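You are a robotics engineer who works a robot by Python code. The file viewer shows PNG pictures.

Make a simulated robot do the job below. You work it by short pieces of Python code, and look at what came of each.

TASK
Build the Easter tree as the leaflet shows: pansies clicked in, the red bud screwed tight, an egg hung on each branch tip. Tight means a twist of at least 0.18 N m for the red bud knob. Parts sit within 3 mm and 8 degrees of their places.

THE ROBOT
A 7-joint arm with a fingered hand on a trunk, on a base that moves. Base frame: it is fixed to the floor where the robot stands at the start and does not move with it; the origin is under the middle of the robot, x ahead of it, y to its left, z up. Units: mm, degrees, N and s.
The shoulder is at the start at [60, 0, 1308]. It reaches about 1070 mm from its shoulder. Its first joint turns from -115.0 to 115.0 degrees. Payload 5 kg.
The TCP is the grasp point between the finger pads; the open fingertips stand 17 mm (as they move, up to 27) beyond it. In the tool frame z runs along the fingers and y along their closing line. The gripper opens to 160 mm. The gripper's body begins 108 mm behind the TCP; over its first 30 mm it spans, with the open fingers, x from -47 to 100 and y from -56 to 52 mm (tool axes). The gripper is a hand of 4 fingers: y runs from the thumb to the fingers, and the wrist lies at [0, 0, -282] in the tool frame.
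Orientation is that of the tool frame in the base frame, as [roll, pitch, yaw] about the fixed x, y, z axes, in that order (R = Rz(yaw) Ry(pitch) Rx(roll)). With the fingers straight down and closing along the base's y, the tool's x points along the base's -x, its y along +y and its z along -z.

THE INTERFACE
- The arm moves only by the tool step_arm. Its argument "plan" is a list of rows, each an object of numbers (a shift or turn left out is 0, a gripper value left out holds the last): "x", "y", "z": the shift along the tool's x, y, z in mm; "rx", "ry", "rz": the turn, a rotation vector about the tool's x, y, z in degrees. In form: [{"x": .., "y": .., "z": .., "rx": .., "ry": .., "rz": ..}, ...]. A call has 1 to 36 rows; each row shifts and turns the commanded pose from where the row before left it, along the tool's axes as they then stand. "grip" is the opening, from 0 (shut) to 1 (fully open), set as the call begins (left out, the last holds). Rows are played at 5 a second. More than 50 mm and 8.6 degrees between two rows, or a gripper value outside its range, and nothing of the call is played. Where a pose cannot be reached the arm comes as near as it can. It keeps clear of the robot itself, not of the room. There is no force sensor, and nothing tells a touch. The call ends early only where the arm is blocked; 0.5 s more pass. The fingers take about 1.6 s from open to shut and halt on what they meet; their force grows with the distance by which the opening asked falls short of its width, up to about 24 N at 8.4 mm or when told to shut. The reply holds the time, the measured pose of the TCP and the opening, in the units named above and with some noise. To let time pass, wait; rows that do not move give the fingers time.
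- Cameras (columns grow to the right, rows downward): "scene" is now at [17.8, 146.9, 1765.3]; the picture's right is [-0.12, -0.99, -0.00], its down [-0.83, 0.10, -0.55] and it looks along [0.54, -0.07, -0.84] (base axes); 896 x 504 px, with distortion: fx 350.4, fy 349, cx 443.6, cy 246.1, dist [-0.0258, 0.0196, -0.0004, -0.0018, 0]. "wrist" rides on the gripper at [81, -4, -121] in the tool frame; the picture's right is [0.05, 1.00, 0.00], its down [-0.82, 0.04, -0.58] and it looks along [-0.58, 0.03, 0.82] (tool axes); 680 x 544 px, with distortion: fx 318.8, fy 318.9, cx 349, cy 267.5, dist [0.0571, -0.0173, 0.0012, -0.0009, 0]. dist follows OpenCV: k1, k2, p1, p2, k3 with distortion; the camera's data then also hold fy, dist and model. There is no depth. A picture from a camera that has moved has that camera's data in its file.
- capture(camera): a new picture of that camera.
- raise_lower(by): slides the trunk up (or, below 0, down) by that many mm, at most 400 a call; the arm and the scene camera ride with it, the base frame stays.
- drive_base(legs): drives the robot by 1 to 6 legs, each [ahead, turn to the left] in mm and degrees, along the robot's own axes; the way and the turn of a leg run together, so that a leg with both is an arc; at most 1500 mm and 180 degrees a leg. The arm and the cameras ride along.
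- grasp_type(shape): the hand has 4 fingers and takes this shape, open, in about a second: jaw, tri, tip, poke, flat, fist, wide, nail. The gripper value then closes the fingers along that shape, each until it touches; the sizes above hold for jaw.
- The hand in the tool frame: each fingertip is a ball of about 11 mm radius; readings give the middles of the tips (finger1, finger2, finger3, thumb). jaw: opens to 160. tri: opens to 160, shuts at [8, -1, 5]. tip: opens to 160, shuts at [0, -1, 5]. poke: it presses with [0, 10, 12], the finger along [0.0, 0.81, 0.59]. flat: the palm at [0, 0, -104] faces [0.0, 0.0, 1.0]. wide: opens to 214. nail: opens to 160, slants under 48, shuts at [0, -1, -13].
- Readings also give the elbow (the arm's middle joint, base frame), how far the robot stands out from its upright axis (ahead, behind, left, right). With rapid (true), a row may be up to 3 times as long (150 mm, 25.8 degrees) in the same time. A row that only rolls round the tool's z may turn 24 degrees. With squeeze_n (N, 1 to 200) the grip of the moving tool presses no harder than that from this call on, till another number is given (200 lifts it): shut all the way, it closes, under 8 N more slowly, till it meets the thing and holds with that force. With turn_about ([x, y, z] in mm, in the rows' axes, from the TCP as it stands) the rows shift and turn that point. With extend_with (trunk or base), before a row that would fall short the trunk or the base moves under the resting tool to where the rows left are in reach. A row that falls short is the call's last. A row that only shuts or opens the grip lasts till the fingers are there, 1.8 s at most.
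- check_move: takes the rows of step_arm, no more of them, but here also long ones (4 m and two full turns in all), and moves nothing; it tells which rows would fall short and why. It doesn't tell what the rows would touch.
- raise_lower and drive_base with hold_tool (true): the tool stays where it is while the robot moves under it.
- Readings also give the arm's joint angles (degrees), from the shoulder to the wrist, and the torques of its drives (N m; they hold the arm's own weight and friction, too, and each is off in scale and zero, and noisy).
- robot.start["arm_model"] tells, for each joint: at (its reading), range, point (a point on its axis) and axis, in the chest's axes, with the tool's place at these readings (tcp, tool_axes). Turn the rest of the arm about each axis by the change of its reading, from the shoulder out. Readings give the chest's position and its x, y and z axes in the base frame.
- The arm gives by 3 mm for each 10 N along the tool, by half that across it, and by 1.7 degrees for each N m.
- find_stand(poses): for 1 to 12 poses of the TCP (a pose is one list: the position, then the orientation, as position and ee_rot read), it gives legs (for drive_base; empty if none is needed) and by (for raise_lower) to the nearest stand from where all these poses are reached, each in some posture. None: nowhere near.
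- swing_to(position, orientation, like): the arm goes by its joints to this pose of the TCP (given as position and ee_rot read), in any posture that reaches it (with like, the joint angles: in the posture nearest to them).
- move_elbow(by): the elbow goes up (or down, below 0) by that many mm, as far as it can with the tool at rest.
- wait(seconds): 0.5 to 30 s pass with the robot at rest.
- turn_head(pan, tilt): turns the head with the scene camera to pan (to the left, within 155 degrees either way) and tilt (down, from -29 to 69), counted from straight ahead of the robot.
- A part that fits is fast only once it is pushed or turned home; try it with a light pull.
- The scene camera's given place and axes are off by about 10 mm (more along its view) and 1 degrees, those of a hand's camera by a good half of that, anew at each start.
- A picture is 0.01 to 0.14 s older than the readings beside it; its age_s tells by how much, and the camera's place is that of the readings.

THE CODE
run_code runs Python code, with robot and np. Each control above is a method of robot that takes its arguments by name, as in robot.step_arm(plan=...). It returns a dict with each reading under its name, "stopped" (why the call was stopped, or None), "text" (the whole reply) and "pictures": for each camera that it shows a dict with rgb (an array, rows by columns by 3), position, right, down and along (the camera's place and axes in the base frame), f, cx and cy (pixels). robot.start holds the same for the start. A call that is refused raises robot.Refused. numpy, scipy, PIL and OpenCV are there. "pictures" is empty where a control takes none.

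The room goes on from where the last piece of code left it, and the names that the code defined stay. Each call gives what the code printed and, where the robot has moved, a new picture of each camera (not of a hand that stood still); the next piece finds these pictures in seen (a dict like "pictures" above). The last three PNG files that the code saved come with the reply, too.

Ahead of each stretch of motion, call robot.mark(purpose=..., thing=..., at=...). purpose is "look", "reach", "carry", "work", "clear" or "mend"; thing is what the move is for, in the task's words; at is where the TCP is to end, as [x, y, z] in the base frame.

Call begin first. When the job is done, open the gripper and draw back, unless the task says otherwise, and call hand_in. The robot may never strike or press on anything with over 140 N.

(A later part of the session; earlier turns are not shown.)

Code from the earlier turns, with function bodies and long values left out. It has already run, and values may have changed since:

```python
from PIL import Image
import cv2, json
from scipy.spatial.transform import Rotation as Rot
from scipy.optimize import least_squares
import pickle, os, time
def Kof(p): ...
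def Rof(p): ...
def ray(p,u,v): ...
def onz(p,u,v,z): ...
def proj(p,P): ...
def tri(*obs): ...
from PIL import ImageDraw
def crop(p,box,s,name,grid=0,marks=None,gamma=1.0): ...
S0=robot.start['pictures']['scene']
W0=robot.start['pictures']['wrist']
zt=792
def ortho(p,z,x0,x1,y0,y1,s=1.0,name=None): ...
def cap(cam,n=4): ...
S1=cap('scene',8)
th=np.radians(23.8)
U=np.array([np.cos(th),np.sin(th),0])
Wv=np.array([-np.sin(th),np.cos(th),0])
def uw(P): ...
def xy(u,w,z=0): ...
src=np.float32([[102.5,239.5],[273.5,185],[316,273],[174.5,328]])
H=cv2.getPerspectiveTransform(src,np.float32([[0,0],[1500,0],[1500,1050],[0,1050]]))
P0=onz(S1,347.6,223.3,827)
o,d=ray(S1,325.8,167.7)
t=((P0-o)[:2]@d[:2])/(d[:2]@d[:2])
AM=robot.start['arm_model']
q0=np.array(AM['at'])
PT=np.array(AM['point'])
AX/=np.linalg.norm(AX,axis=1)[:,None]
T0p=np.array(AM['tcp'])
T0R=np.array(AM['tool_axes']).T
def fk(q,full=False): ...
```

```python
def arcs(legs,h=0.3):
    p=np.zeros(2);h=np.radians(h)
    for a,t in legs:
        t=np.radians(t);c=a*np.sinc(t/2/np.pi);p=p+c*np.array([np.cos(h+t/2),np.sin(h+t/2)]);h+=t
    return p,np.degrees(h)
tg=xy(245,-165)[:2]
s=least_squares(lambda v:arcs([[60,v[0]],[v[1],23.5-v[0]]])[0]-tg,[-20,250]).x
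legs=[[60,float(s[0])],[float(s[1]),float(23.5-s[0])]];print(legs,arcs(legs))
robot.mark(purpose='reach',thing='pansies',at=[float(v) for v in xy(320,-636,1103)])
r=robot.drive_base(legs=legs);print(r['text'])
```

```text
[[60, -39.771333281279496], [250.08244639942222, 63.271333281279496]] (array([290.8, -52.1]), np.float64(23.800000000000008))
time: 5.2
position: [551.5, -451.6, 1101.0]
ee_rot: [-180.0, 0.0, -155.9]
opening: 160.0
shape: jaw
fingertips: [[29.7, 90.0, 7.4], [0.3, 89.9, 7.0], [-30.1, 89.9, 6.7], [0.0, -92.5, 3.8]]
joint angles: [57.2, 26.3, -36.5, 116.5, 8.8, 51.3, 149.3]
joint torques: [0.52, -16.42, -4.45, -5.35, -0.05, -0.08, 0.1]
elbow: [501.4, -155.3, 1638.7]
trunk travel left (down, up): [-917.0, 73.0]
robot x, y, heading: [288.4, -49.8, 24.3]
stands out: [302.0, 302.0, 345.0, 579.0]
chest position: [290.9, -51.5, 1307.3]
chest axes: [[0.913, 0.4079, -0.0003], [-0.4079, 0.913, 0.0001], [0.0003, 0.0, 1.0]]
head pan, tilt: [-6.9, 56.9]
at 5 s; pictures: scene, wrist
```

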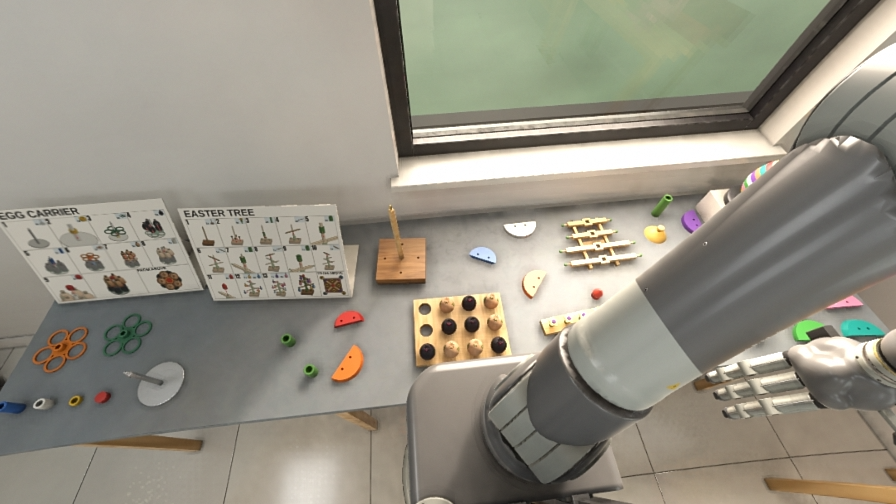

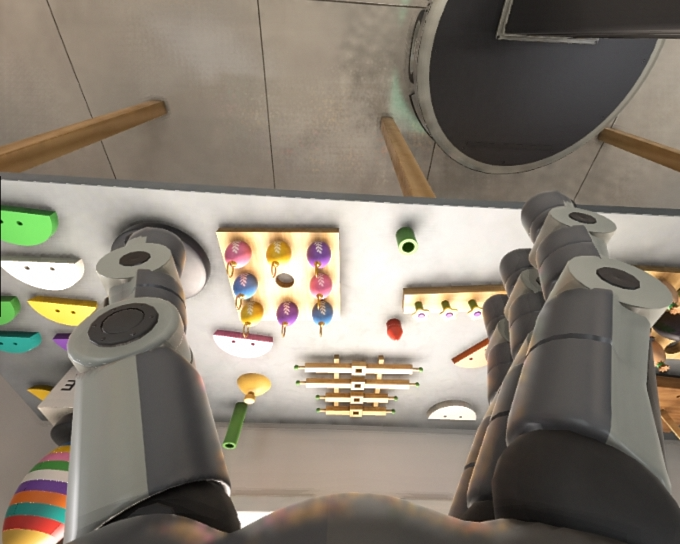

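```python
RT=Rot.from_euler('z',th).as_matrix()  # table->world
def totab(p):
    q=dict(p)
    for k in ('position','right','down','along'): q[k]=RT.T@np.array(p[k],float)
    return q
LOG={}
def cap(cam,n=4,name=None):
    pics=[robot.capture(camera=cam)['pictures'][cam] for i in range(n)]
    p=dict(pics[-1]); p['rgb']=np.mean([q['rgb'].astype(np.float32) for q in pics],0)
    for k in ('position','right','down','along'): p[k]=np.mean([q[k] for q in pics],0)
    p['spread']=(np.std([q['position'] for q in pics],0),np.std([q['along'] for q in pics],0))
    p=totab(p); p['cam']=cam; p['read']={k:v for k,v in r.items() if k not in('pictures','text')}
    if name: LOG[name]=p
    return p
S1t=totab(S1);W0t=totab(W0)
S2=cap('scene',6,'S2');W2=cap('wrist',6,'W2')
print(S2['spread'],W2['spread'],S2['position'],W2['position'],seen['wrist']['position'],RT@W2['position'])
print([robot.capture(camera='wrist')['pictures']['wrist']['along']*1000 for i in range(3)])
crop(W2,(200,210,520,450),5,'a.png',20)
crop(S2,(340,140,540,300),7,'b.png',10)
```

```text
(array([0., 0., 0.]), array([0., 0., 0.])) (array([0., 0., 0.]), array([0., 0., 0.])) [ 262.5  -16.7 1765.3] [ 240.6 -639.9 1223.4] [ 478.4 -488.4 1223.4] [ 478.4 -488.4 1223.4]
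[array([ 514.3,  262.6, -816.4]), array([ 514.3,  262.6, -816.4]), array([ 514.3,  262.6, -816.4])]
at 5 s; pictures: a.png, b.png
```

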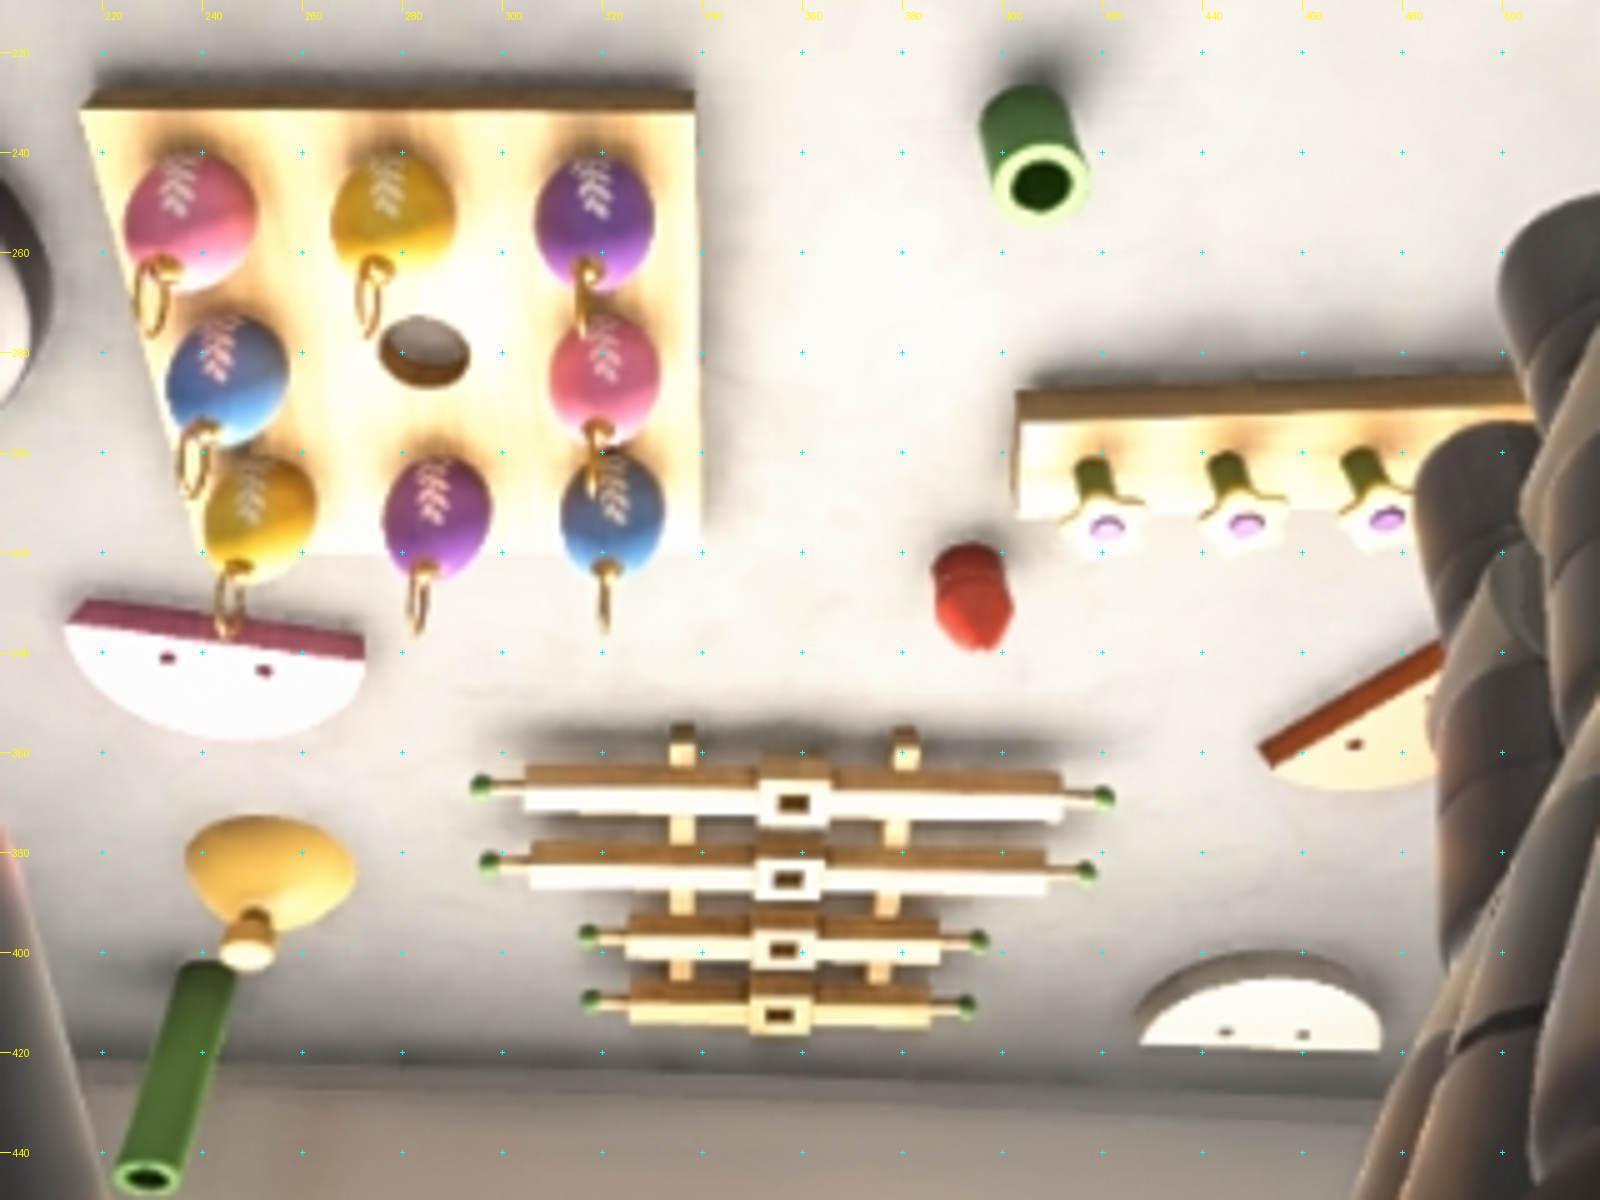

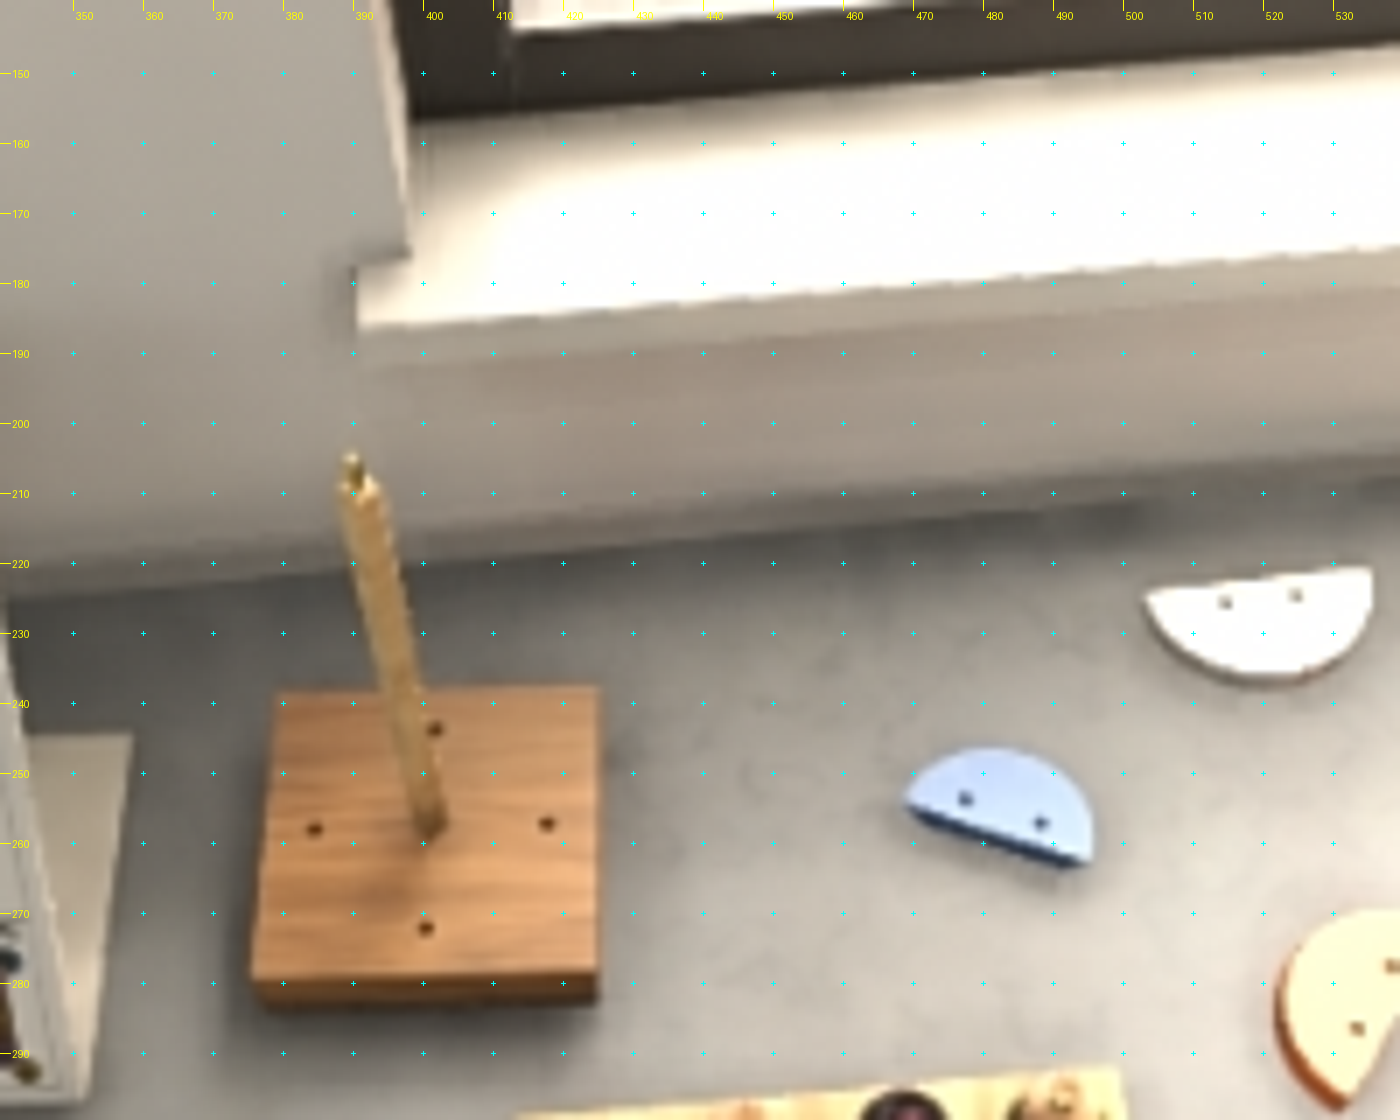

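```python
for n,a,b in [('hL',(333.2,229.2),(384.5,258)),('hF',(352.7,235.2),(400.4,272.1)),('hR',(362.9,218.4),(417.7,257.2)),('top',(325.8,167.7),(389.8,205.3)),('sillF',(315.8,162.3),(390.5,186.2)),('baseFRbot',(377.8,237.5),(425,283))]:
    print(n,tri((S1t,*a),(S2,*b)))
for n,a,b,c in [('slC',(409,412.4),(407.9,246.5),(556.5,228.2)),('trayhole',(345.5,437.8),(284.3,279.6),(578.7,193.5)),('hub1',(419.5,470.5),(358.2,370),(513.5,169.2)),('tip1R',(376,475.5),(295.7,366.4),(539.3,158)),('tip1L',(464.8,459.8),(420.5,369),(486.6,183.5)),('pansy',(440.5,442),(421,314.7),(525,206.5))]:
    print(n,tri((W0t,*a),(W2,*b)),tri((W0t,*a),(W2,*b),(S1t,*c)))
x=robot.check_move(plan=[{'z':-5}]);print(x)
print(robot.mark(purpose='reach',thing='pansy',at=[float(v) for v in xy(590,-380,830)]))
crop(S2,(170,195,370,310),8,'a.png')
```

```text
hL (array([833. ,  96.7, 846.4]), [3.0, 3.0])
hF (array([779.5,  51.2, 844.5]), [2.6, 2.6])
hR (array([825.2,  -4.2, 845.3]), [2.7, 2.7])
top (array([ 824.3,   48.8, 1102.2]), [2.1, 2.1])
sillF (array([992.4,  54.8, 989.3]), [3.6, 3.6])
baseFRbot (array([748.4, -18.5, 818.3]), [2.3, 2.3])
slC (array([ 473.3, -545.5,  831. ]), [4.2, 4.2]) (array([ 472.9, -544.8,  829.8]), [4.3, 4.4, 2.4])
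trayhole (array([ 563.1, -730.3,  807.2]), [3.0, 3.0]) (array([ 558.5, -729.1,  810.7]), [2.8, 3.7, 1.0])
hub1 (array([ 768.2, -594.6,  820.9]), [3.9, 3.9]) (array([ 771.8, -594.5,  818.6]), [4.1, 3.8, 0.7])
tip1R (array([ 776.1, -719.6,  811.6]), [4.3, 4.3]) (array([ 772. , -719.2,  814.5]), [4.3, 4.5, 1.3])
tip1L (array([ 763.4, -470.7,  815.6]), [4.3, 4.3]) (array([ 768.1, -469.5,  812.4]), [4.7, 4.2, 1.4])
pansy (array([ 592.5, -506. ,  843.9]), [3.4, 3.4]) (array([ 593.7, -504.9,  841.6]), [3.8, 3.6, 2.8])
{'stopped': None, 'text': 'every row is in reach\nfingertips at the last pose, as now bent (base frame): [[486.0, -381.0, 1099.0], [514.0, -369.0, 1099.0], [541.0, -357.0, 1099.0], [588.0, -535.0, 1102.0]]', 'every row is in reach': '', 'fingertips at the last pose, as now bent (base frame)': [[486.0, -381.0, 1099.0], [514.0, -369.0, 1099.0], [541.0, -357.0, 1099.0], [588.0, -535.0, 1102.0]], 'pictures': {}}
{'pictures': {}}
at 5 s; pictures: scene, wrist, a.png
```

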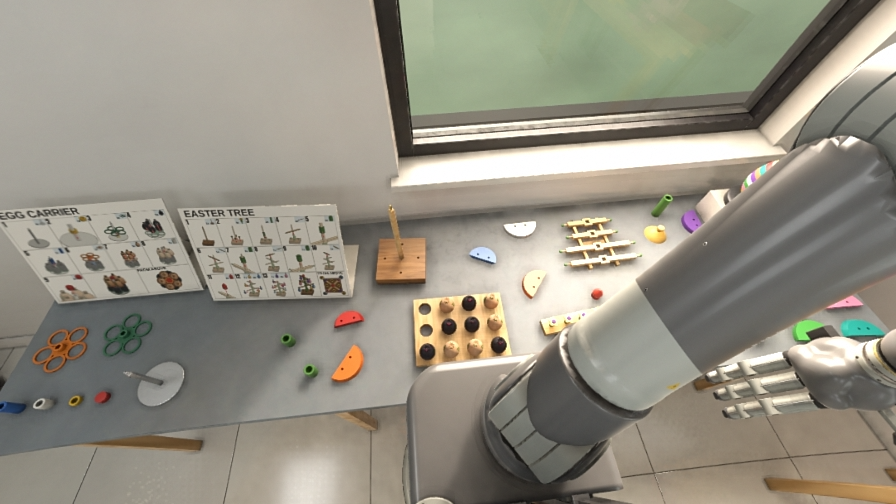

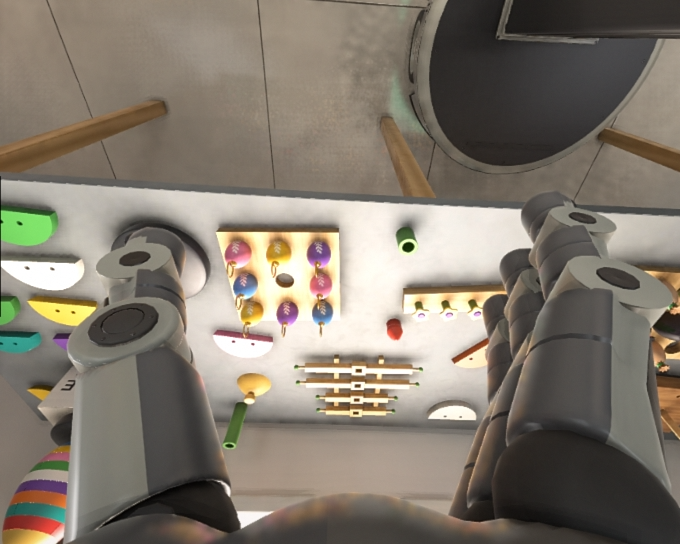

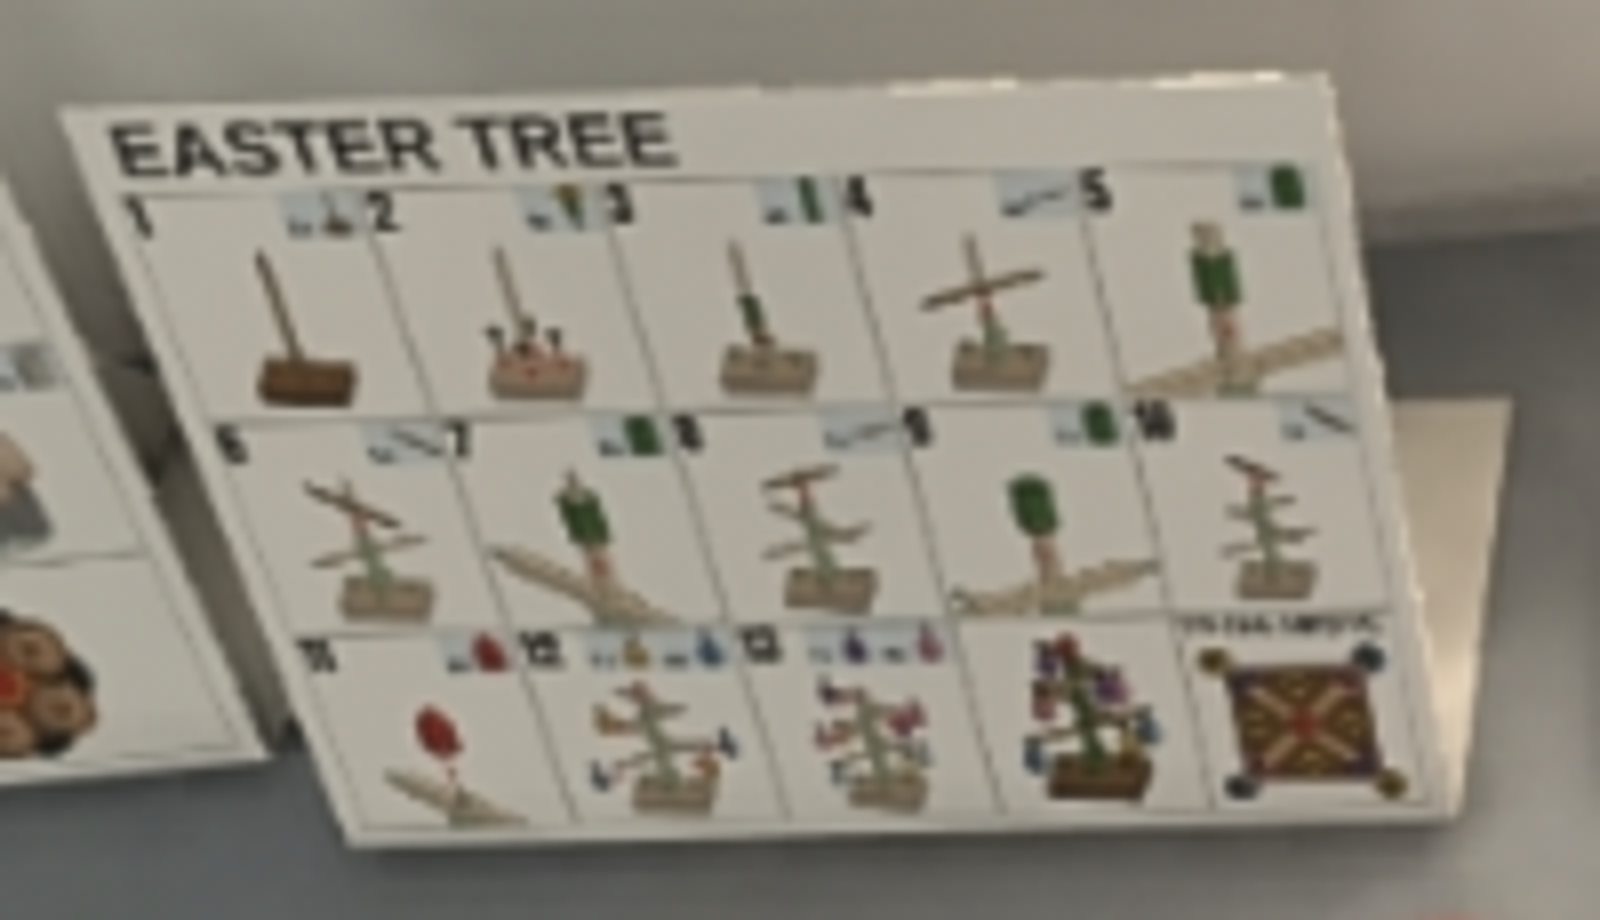

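```python
def Rlean(az,lean,top=False):
    """az: table-frame azimuth (deg) in which the fingers point (0 = away from robot, 90 = to the left); camera on the wrist side (below) or on top"""
    R0=np.array([[-1,0,0],[0,1,0],[0,0,-1.]])
    R=Rot.from_euler('z',az,degrees=True).as_matrix()@Rot.from_euler('y',-lean,degrees=True).as_matrix()@R0
    return R@np.diag([-1,-1,1.]) if top else R
def meas(rr=None):
    rr=rr or r
    return RT.T@np.array(rr['position']),RT.T@Rot.from_euler('xyz',rr['ee_rot'],degrees=True).as_matrix()
KEY='fingertips at the last pose, as now bent (base frame)'
def cmdpose(n=14):
    rng=np.random.default_rng(1);ft=np.array(r['fingertips']);A=[];B=[]
    for i in range(n):
        d=rng.uniform(-1,1,3)*np.array([40,40,20])+np.array([0,0,-20])
        x=robot.check_move(plan=[dict(x=float(d[0]),y=float(d[1]),z=float(d[2]))])
        if 'every row' in x['text']: A+=list(ft+d);B+=list(np.array(x[KEY])@RT)
    A=np.array(A);B=np.array(B);R=Rot.align_vectors(B-B.mean(0),A-A.mean(0))[0].as_matrix();P=B.mean(0)-R@A.mean(0)
    return P,R,np.std(B-(A@R.T+P))
t0=time.time();Pc,Rc,e=cmdpose();print(Pc,Rot.from_matrix(Rc).as_euler('xyz',degrees=True)*10,e,time.time()-t0,meas()[0])
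def rowsfrom(P,R,poses):
    rows=[]
    for P2,R2 in poses:
        d=R.T@(P2-P);v=Rot.from_matrix(R.T@R2).as_rotvec(degrees=True)
        rows.append({k:round(float(a),4) for k,a in zip(('x','y','z','rx','ry','rz'),list(d)+list(v))});P,R=P2,R2
    return rows
def chk(poses):
    x=robot.check_move(plan=rowsfrom(Pc,Rc,[(np.array(p,float),R) for p,R in poses]));return x['text'].split('\nfingertips')[0]
pk=([590,-380,850],Rlean(0,15));up=([700,-200,1000],Rlean(0,15))
for n,p,R in [('F',[785,50,865],Rlean(0,15)),('R',[832,-5,865],Rlean(70,15)),('L',[838,97,865],Rlean(-55,15)),('B',[885,42,865],Rlean(110,30))]:
    print(n,chk([([500,-450,1000],Rlean(0,15)),pk,up,(p,R)]))
```

```text
[ 321.5 -634.5 1101.2] [ 1799.1    -2.6 -1797.2] 0.3705829752219546 1.7565712928771973 [ 322.4 -635.8 1101. ]
F every row is in reach
R every row is in reach
L would fall short: row 4 (row 4: joint 5, 7 at its end (1 is at the shoulder); short by 135.0 mm and 21.0 degrees; another posture of the arm reaches the last pose; with extend_with the robot looks for a place from which the rows are in reach)
B every row is in reach
at 5 s; pictures: scene, wrist
```

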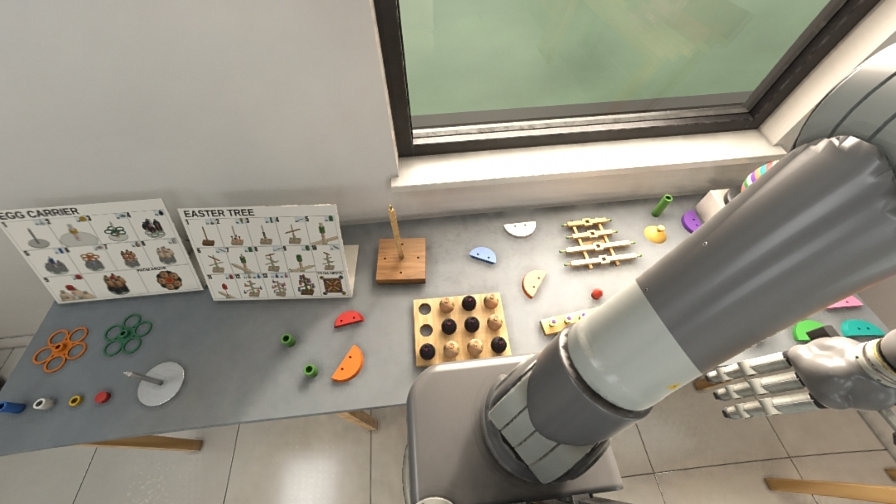

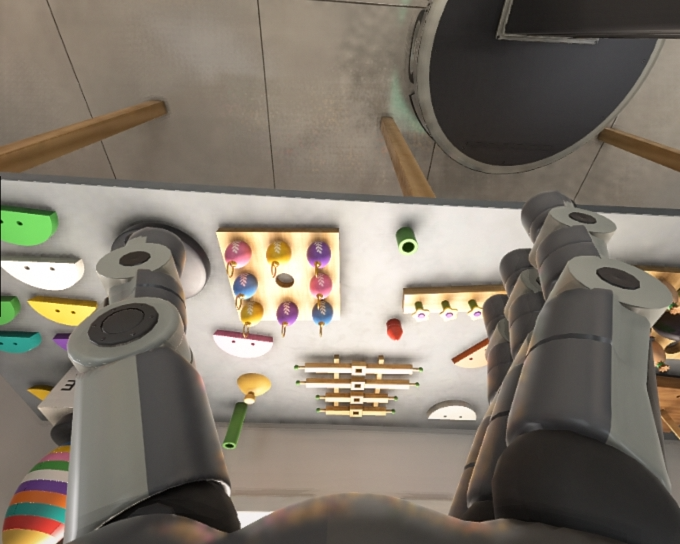

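```python
def chest():
    return RT.T@np.array(r['chest position']),RT.T@np.array(r['chest axes']).T
def _rod(a,t):
    K=np.array([[0,-a[2],a[1]],[a[2],0,-a[0]],[-a[1],a[0],0]]);return np.eye(3)+np.sin(t)*K+(1-np.cos(t))*K@K
def fkJ(q):
    R=np.eye(3);t=np.zeros(3);pts=[];axs=[]
    for i in range(7):
        pts.append(R@PT[i]+t);axs.append(R@AX[i])
        Ri=_rod(AX[i],np.radians(q[i]-q0[i]));t=R@(PT[i]-Ri@PT[i])+t;R=R@Ri
    p=R@T0p+t;pts=np.array(pts);axs=np.array(axs)
    J=np.vstack([np.cross(axs,p-pts).T,axs.T*300]);return p,R@T0R,J,pts
def ik(P,R,q,dz=0,it=40):
    c,C=chest();c=c+[0,0,dz];Pl=C.T@(np.array(P,float)-c);Rl=C.T@R;q=np.array(q,float)
    for k in range(it):
        p,Rr,J,pts=fkJ(q);e=np.r_[Pl-p,300*Rot.from_matrix(Rl@Rr.T).as_rotvec()]
        if np.linalg.norm(e)<.05:break
        dq=np.degrees(J.T@np.linalg.solve(J@J.T+25*np.eye(6),e));dq*=min(1,15/np.abs(dq).max());q+=dq
    return q,np.linalg.norm(e),pts@C.T+c
def interp(P,R,P2,R2,n):
    v=Rot.from_matrix(R.T@R2).as_rotvec();return [(P+(np.array(P2,float)-P)*s,R@Rot.from_rotvec(v*s).as_matrix()) for s in np.arange(1,n+1)/n]
def follow(poses,q=None,dz=0,show=True):
    q=np.array(r['joint angles']) if q is None else q;P,R=Pc,Rc
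    for P2,R2 in poses:
        for p,Rr in interp(P,R,P2,R2,10): q,e,pts=ik(p,Rr,q,dz)
        P,R=np.array(P2,float),R2
        if show: print(np.array(P2),q,round(e,1),pts[3])
    return q
q=follow([([500,-450,1000],Rlean(0,15)),pk,up,([785,50,865],Rlean(0,15)),([838,97,865],Rlean(-55,15))])
q=follow([([500,-450,1000],Rlean(0,15)),pk,up,([832,-5,865],Rlean(70,15)),([885,42,865],Rlean(110,30))])
for az in (-20,-30,-40,-50):
  for ln in (15,25,35): print(az,ln,chk([([500,-450,1000],Rlean(0,15)),pk,up,([838,97,865],Rlean(az,ln))])[:110])
```

```text
[ 500 -450 1000] [ 61.8  23.2  -5.6 144.6  64.3  19.8 130.9] 0.0 [ 392.  -331.6 1647.4]
[ 590 -380  850] [ 38.3  52.   -6.9 137.8 135.1  30.   76.7] 0.0 [ 561.9 -370.3 1514.5]
[ 700 -200 1000] [  9.8  24.    3.3 142.5 164.    1.6  98.6] 0.0 [ 496.3 -193.9 1644.8]
[785  50 865] [-36.3  53.2  -9.8 114.2 187.3  -0.2 114.4] 0.0 [ 576.9   29.  1507.7]
[838  97 865] [-56.5  67.5 -32.9  89.2 218.9 -37.7 171.5] 0.0 [ 526.3  133.6 1424.6]
[ 500 -450 1000] [ 61.8  23.2  -5.6 144.6  64.3  19.8 130.9] 0.0 [ 392.  -331.6 1647.4]
[ 590 -380  850] [ 38.3  52.   -6.9 137.8 135.1  30.   76.7] 0.0 [ 561.9 -370.3 1514.5]
[ 700 -200 1000] [  9.8  24.    3.3 142.5 164.    1.6  98.6] 0.0 [ 496.3 -193.9 1644.8]
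[832  -5 865] [ 14.9  61.2  29.9 105.  139.7 -19.4  68. ] 0.0 [ 654.3 -234.7 1463.9]
[885  42 865] [ 27.4  88.3  58.8  76.2 151.3 -60.5  22.1] 0.0 [ 665.4 -310.8 1298.2]
-20 15 every row is in reach
-20 25 would fall short: row 4 (row 4: joint 5, 7 at its end (1 is at the shoulder); short by 10.0 mm and 1.0 degrees
-20 35 would fall short: row 4 (row 4: joint 5, 7 at its end (1 is at the shoulder); short by 52.0 mm and 5.0 degrees
-30 15 would fall short: row 4 (row 4: joint 5, 7 at its end (1 is at the shoulder); short by 34.0 mm and 4.0 degrees
-30 25 would fall short: row 4 (row 4: joint 5, 7 at its end (1 is at the shoulder); short by 68.0 mm and 7.0 degrees
-30 35 would fall short: row 4 (row 4: joint 5, 7 at its end (1 is at the shoulder); short by 95.0 mm and 10.0 degree
-40 15 would fall short: row 4 (row 4: joint 5, 7 at its end (1 is at the shoulder); short by 88.0 mm and 10.0 degree
-40 25 would fall short: row 4 (row 4: joint 5, 7 at its end (1 is at the shoulder); short by 108.0 mm and 13.0 degre
-40 35 would fall short: row 4 (row 4: joint 5, 7 at its end (1 is at the shoulder); short by 129.0 mm and 16.0 degre
-50 15 would fall short: row 4 (row 4: joint 5, 7 at its end (1 is at the shoulder); short by 122.0 mm and 18.0 degre
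-50 25 would fall short: row 4 (row 4: joint 5, 7 at its end (1 is at the shoulder); short by 135.0 mm and 20.0 degre
-50 35 would fall short: row 4 (row 4: joint 5, 7 at its end (1 is at the shoulder); short by 153.0 mm and 23.0 degre
at 5 s; pictures: scene, wrist
```

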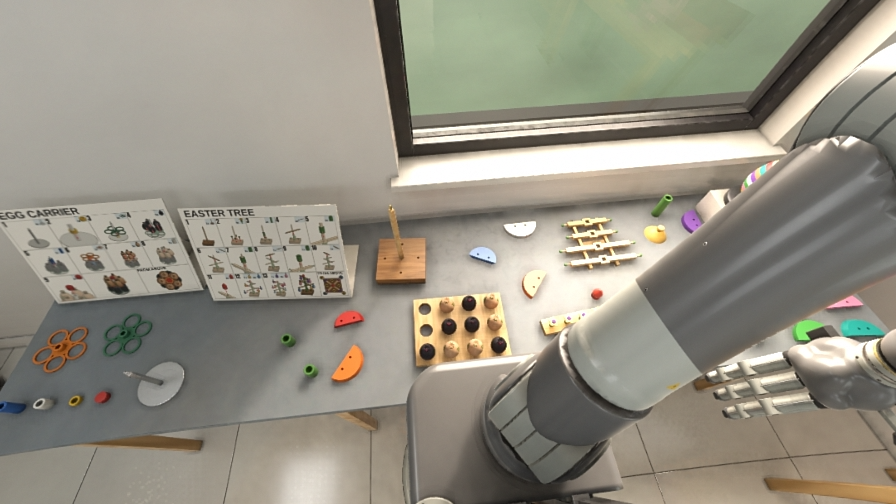

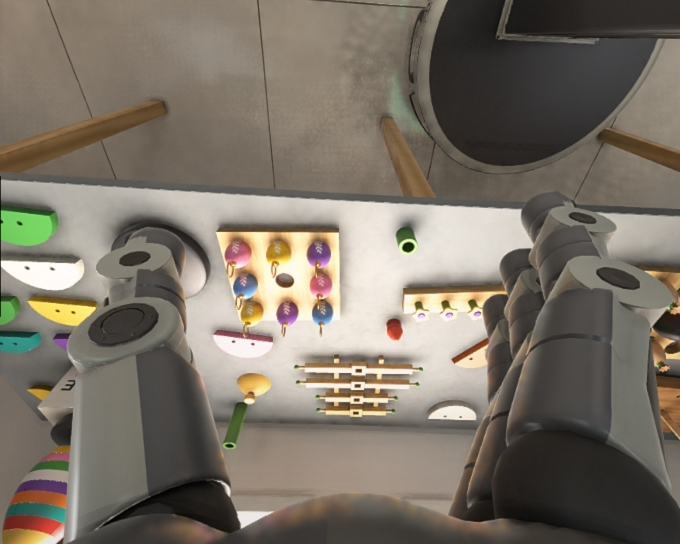

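```python
qn=np.array(r['joint angles'])
Pa,Ra=np.array([530,-450,1000.]),Rlean(0,15)
sols=[]
for j3 in (-50,-30,-10,10,30):
  for s in ([-106,-20,-39],[-140,-40,0],[-60,30,-120]):
    q,e,pts=ik(Pa,Ra,[55,30,j3,140]+s,it=80)
    if e<1: print(q,pts[3])
```

```text
[ 37.   26.5 -26.5 142.5 -94.5 -29.  -38. ] [ 458.6 -300.4 1637.8]
[  51.1   24.4  -11.7  142.5 -102.6  -21.9  -35.4] [ 422.5 -320.3 1643.7]
[  83.5   25.7   22.1  142.5   28.8    9.1 -186.5] [ 344.1 -361.4 1640.2]
[ 45.7  25.  -17.4 142.5 -99.3 -24.4 -36.7] [ 435.7 -313.1 1642.1]
[  61.    23.9   -1.4  142.5 -110.   -17.5  -31.6] [ 399.  -332.9 1644.9]
[  89.8   27.    28.7  142.5    5.5    7.9 -163.5] [ 326.4 -370.4 1636.3]
[  53.6   24.2   -9.1  142.5 -104.3  -20.7  -34.7] [ 416.4 -323.6 1644.2]
[  68.9   24.1    6.8  142.5 -118.   -14.3  -26.1] [ 380.5 -342.7 1644.5]
[  93.6   28.    32.8  142.5  -12.2    7.9 -146.4] [ 314.7 -376.2 1633.2]
[  60.9   23.9   -1.5  142.5 -109.9  -17.6  -31.6] [ 399.2 -332.8 1644.9]
[  74.7   24.5   12.9  142.5 -126.3  -12.   -19.7] [ 366.5 -350.  1643.4]
[  96.5   29.    35.9  142.5  -26.     8.5 -133.5] [ 305.  -380.9 1630.2]
[  68.5   24.1    6.5  142.5 -117.5  -14.4  -26.5] [ 381.4 -342.2 1644.6]
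[  79.3   25.    17.7  142.5 -135.4  -10.4  -12. ] [ 355.  -355.9 1642. ]
[  99.6   30.2   39.2  142.5  -38.7    9.6 -121.8] [ 294.4 -386.1 1626.4]
at 5 s; pictures: none, as the robot has not moved
```

```python
Pa,Ra=np.array([540,-440,985.]),Rlean(0,15)
ql,e,_=ik(Pa,Ra,[48,25,-15,142,-100,-23,-36]);print(ql,e)
c,C=chest()
for s in np.linspace(0,1,9):
    p,Rr,J,pts=fkJ(qn+(ql-qn)*s);print(C@p+c,(C@Rr)[:,2]*100,C@(p+Rr@[100,0,-120])+c)
def W(P): return [round(float(v),1) for v in RT@np.array(P,float)]
def EW(R): return [float(v) for v in Rot.from_matrix(RT@R).as_euler('xyz',degrees=True)]
```

```text
[ 49.1  27.  -11.2 142.8 -92.7 -20.8 -43.6] 0.014196390014504554
[ 322.1 -635.7 1101.3] [   0.   -0. -100.] [ 222.1 -636.1 1221.3]
[ 299.2 -629.1 1083.7] [-17.1  -3.7 -98.5] [ 246.7 -691.2 1217.1]
[ 294.  -634.9 1072.3] [-27.4 -12.7 -95.3] [ 321.2 -718.3 1201.5]
[ 310.6 -644.4 1061.6] [-29.3 -24.  -92.5] [ 410.7 -691.7 1171.7]
[ 348.2 -646.9 1048.1] [-23.1 -33.5 -91.4] [ 473.1 -616.4 1136.7]
[ 401.  -632.  1031.1] [-10.6 -37.5 -92.1] [ 485.  -525.4 1108.4]
[ 458.7 -592.7 1012.3] [  4.6 -33.3 -94.2] [ 455.4 -458.4 1092. ]
[ 509.1 -527.2  995.4] [ 18.2 -20.4 -96.2] [ 419.3 -434.7 1083.6]
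[ 540. -440.  985.] [ 25.9   0.  -96.6] [ 412.3 -440.  1075. ]
at 5 s; pictures: none, as the robot has not moved
```

```python
robot.mark(purpose='reach',thing='pansy',at=W(Pa))
r=robot.grasp_type(shape='tip');print(r['fingertips'])
r=robot.swing_to(position=W(Pa),orientation=EW(Ra),like=[float(v) for v in ql]);print(r['text'])
Pc,Rc,e=cmdpose();print(Pc,e,meas()[0],Rot.from_matrix(Ra.T@Rc).as_rotvec(degrees=True))
W3=cap('wrist',6,'W3');S3=cap('scene',4,'S3')
crop(W3,(200,130,520,370),5,'a.png',20)
```

```text
[[30.4, 121.2, -12.2], [0.3, 89.9, 7.0], [-29.8, 120.9, -11.7], [-0.3, -93.3, 3.9]]
time: 11.9
position: [670.4, -184.8, 984.3]
ee_rot: [-179.9, 15.0, -156.0]
opening: 160.0
shape: tip
fingertips: [[29.7, 125.2, -15.3], [1.0, 90.6, 5.8], [-31.1, 124.6, -15.3], [-0.3, -93.3, 3.9]]
joint angles: [47.0, 27.3, -13.5, 142.7, -91.7, -22.1, -44.0]
joint torques: [0.0, -14.88, -1.68, -2.44, 0.08, -0.53, 0.05]
elbow: [536.5, -115.6, 1636.2]
trunk travel left (down, up): [-917.0, 73.0]
robot x, y, heading: [288.4, -49.8, 24.3]
stands out: [333.0, 302.0, 345.0, 386.0]
chest position: [290.5, -51.6, 1307.6]
chest axes: [[0.913, 0.408, 0.0], [-0.408, 0.913, 0.0], [0.0, 0.0, 1.0]]
head pan, tilt: [-6.9, 56.9]
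[ 540.  -440.1  984.8] 0.5552407634605921 [ 538.8 -439.6  984.3] [ 0.1 -0.3 -0. ]
at 12 s; pictures: scene, wrist, a.png
```

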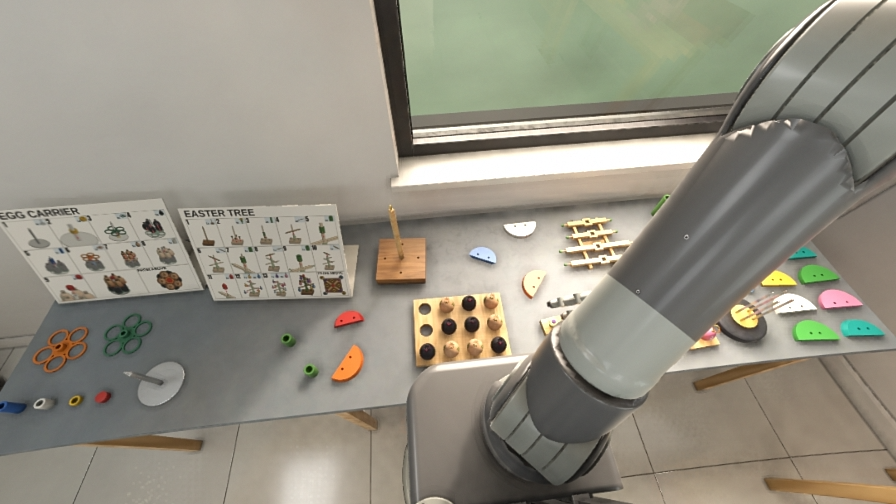

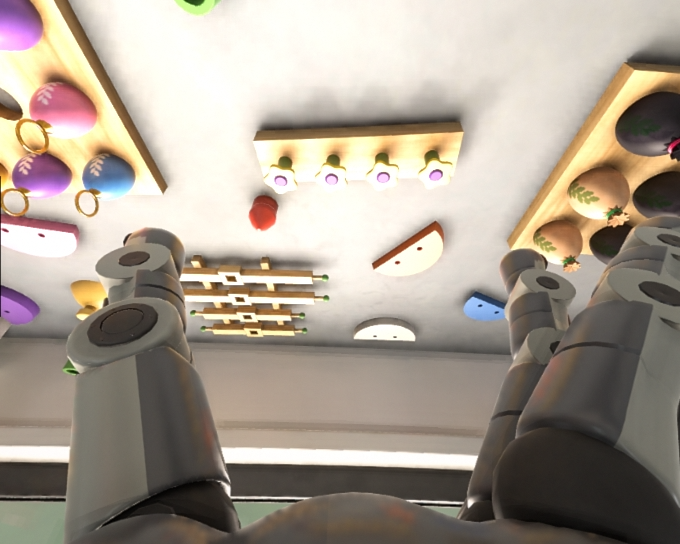

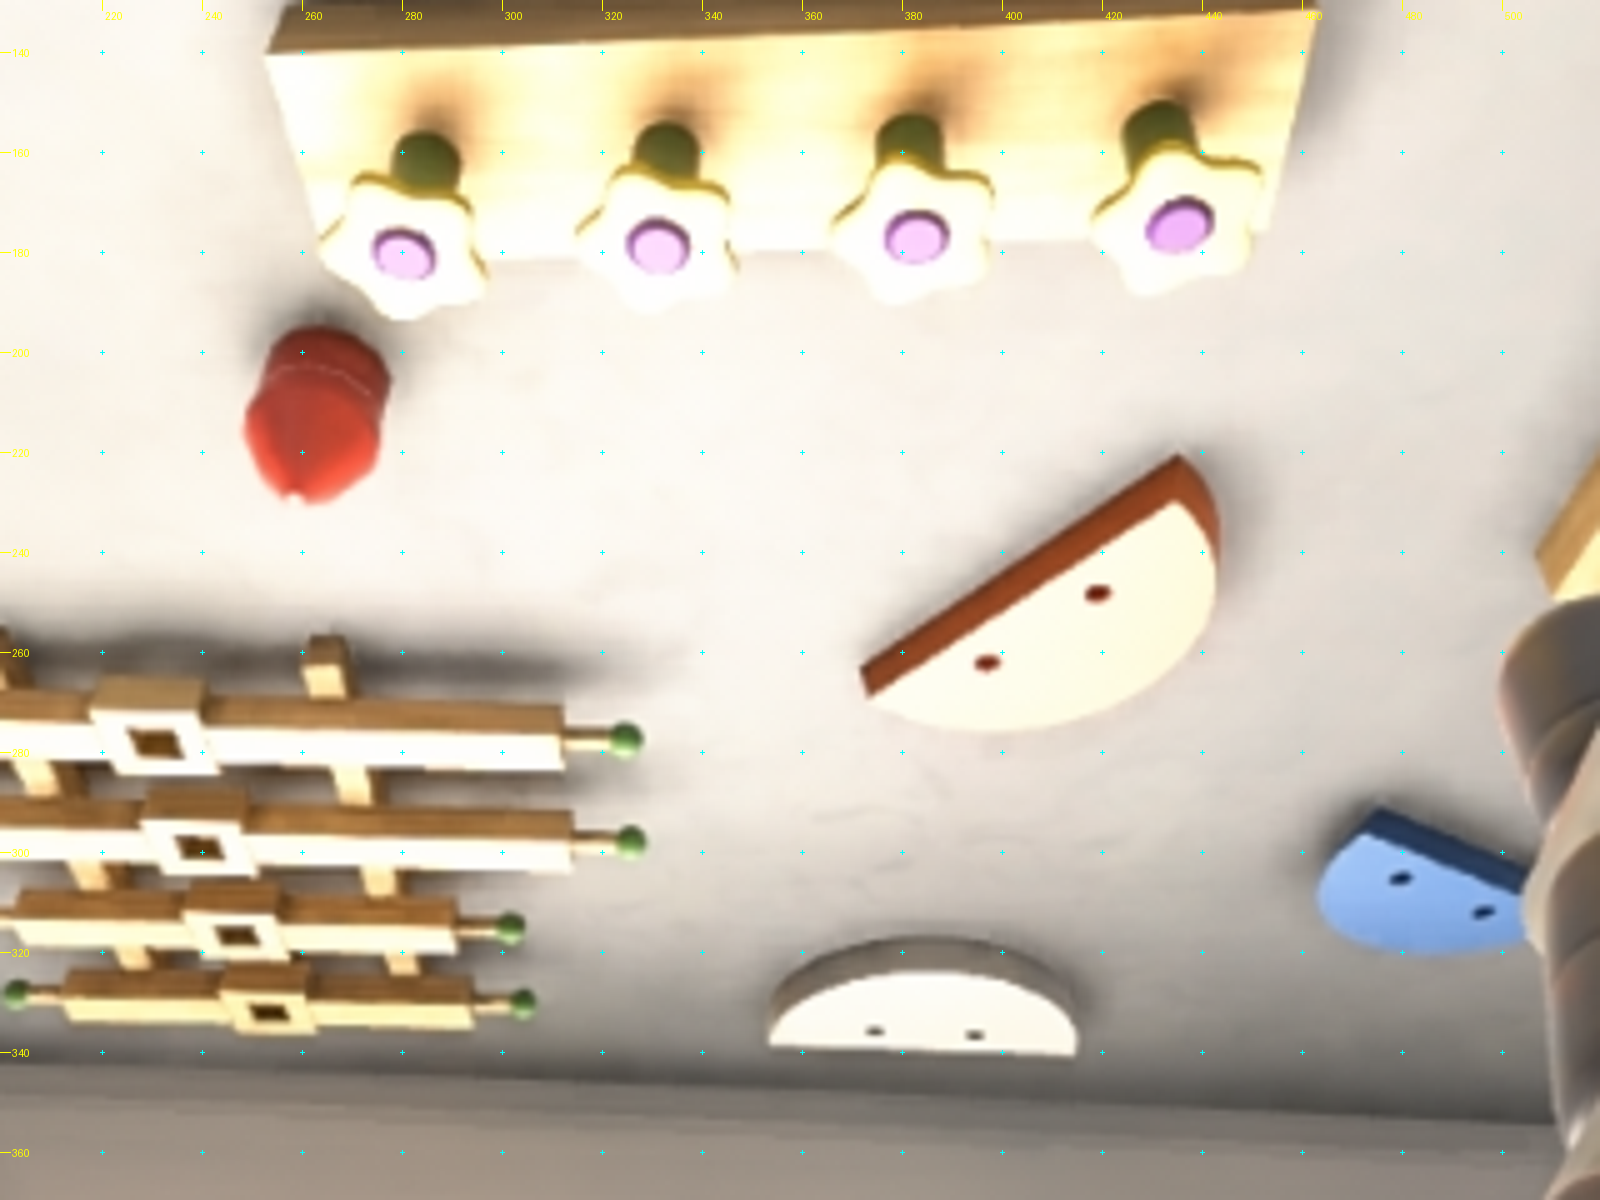

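```python
W0t['read']={k:v for k,v in robot.start.items() if k not in('pictures','text')};W0t['cam']='wrist';LOG['W0']=W0t
S1t['read']=W0t['read'];S1t['cam']='scene';LOG['S1']=S1t
W3['cmd']=(Pa.copy(),Ra.copy())
for n in ('W0','W2','W3'):
    p=LOG[n];P,R=meas(p['read']);print(n,np.round(R.T@(p['position']-P),2).tolist(),np.round(Rot.from_matrix(R.T@Rof(p)).as_rotvec(degrees=True),2).tolist())
p=W3;P,R=Pa,Ra;print(np.round(R.T@(p['position']-P),2).tolist(),np.round(Rot.from_matrix(R.T@Rof(p)).as_rotvec(degrees=True),2).tolist())
def blob(p,u,v,rad=4,mode='dark',it=3):
    img=np.asarray(p['rgb'],np.float32)
    f={'dark':lambda a:-a.mean(2),'green':lambda a:(a[...,1]-0.5*(a[...,0]+a[...,2]))/(a.sum(2)+30),'purple':lambda a:-a[...,1],'bright':lambda a:a.mean(2)}[mode]
    for k in range(it):
        n=int(rad*4);g=np.arange(-n,n+1)/4;X,Y=np.meshgrid(g,g)
        a=cv2.remap(img,(u+X).astype(np.float32),(v+Y).astype(np.float32),cv2.INTER_CUBIC);s=f(a);rr=np.hypot(X,Y)
        bg=np.median(s[(rr>rad-1)&(rr<=rad)]);pk_=s[rr<rad*.6].max();w=np.clip((s-bg)/(pk_-bg)-.35,0,.3)*(rr<=rad)
        u+=(w*X).sum()/w.sum();v+=(w*Y).sum()/w.sum()
    return round(float(u),2),round(float(v),2)
OBS={}
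def ob(view,name,u,v,mode=None,rad=4,s=None):
    if mode: u,v=blob(LOG[view],u,v,rad,mode)
    OBS[(view,name)]=(u,v,s or (0.25 if mode else 0.5))
# wrist views
for n,u,v in [('b1L',324.5,277.4),('b2L',325.7,297.8),('b3L',301.6,315),('b4L',304,330),('b4R',202.8,328.3)]: ob('W3',n,u,v,'green',5.5)
for n,u,v in [('b1L',420.5,369),('b2L',416.7,383.7),('b3L',395.5,397.6),('b4L',392.8,410.4),('b1R',295.7,366.4),('b2R',297.3,381.7),('b3R',317.2,396.4),('b4R',317.5,409.3)]: ob('W2',n,u,v,'green',4)
for n,u,v in [('b1L',464.8,459.8),('b3L',457.8,478.2),('b1R',376,475.5),('b2R',382,483),('b3R',400.3,487.7),('b4R',405.3,494.5)]: ob('W0',n,u,v,'green',3)
for n,u,v in [('h1',230.5,278.2),('h2',239.3,299),('h3',247,316.7),('h4',253.4,332.2)]: ob('W3',n,u,v,'dark',7,.5)
for n,u,v in [('h1',358.2,370),('h2',357.2,385.3),('h3',356.2,399.3),('h4',355.4,412.5)]: ob('W2',n,u,v,'dark',4,.4)
for n,u,v in [('h1',419.5,470.5),('h2',424.5,478.3),('h3',429,486),('h4',433.2,492.7)]: ob('W0',n,u,v)
for n,u,v in [('or1',397,262),('or2',419,248.2),('wh1',374.5,335.8),('wh2',394.5,336.5),('bl1',479.5,305.2),('bl2',496.2,312)]: ob('W3',n,u,v,'dark',4)
for n,u,v in [('or1',470.4,358.4),('wh1',444.7,416),('wh2',460,416.4),('pk1',233,341),('pk2',252.3,343.5)]: ob('W2',n,u,v,'dark',3)
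for n,u,v in [('or1',470,200),('or2',468.7,208.3),('wh1',443,165),('wh2',434.5,168.2),('bl1',423.3,199.2),('bl2',413.3,199.7),('hL',333.2,229.2),('hF',352.7,235.2),('hR',362.9,218.4)]: ob('S1',n,u,v,'dark',2.5)
for n,u,v in [('or1',538.3,277.6),('or2',533.4,286.4),('wh1',524.7,224.6),('wh2',514.5,225.6),('bl1',488.2,257.1),('bl2',477.3,253.6),('hL',384.5,258),('hF',400.4,272.1),('hR',417.7,257.2),('hB',401.6,243.7)]: ob('S2',n,u,v,'dark',2.5)
ob('S1','top',325.8,167.7);ob('S2','top',389.8,205.3)
for n,u,v in [('p4',280.4,180.8),('p3',331.3,179.6),('p2',383,177.6),('p1',435.6,175.2)]: ob('W3',n,u,v)
for n,u,v in [('p4',421,314.9),('p3',448.8,314.4),('p2',476.8,313.6)]: ob('W2',n,u,v)
ob('W0','slC',409,412.4);ob('W2','slC',407.9,246.5);ob('S1','slC',556.5,228.2)
for n,u,v in [('b1L',486.6,183.5),('b2L',478.6,175.4),('b3L',480,163.4),('b4L',472.5,155.7),('b1R',539.3,158),('b2R',531,150.8),('b3R',515.2,147.2)]: ob('S1',n,u,v,'green',2.5,.4)
crop(S2,(530,190,690,340),9,'a.png',10)
crop(W3,(0,60,240,400),4,'b.png',20)
```

```text
W0 [78.99, -5.51, -119.93] [-28.14, -26.58, 84.21]
W2 [81.75, -3.74, -122.4] [-28.14, -26.72, 84.07]
W3 [79.07, -5.91, -122.84] [-28.12, -26.52, 83.98]
[80.37, -5.7, -122.48] [-28.12, -26.5, 83.78]
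at 12 s; pictures: a.png, b.png
```

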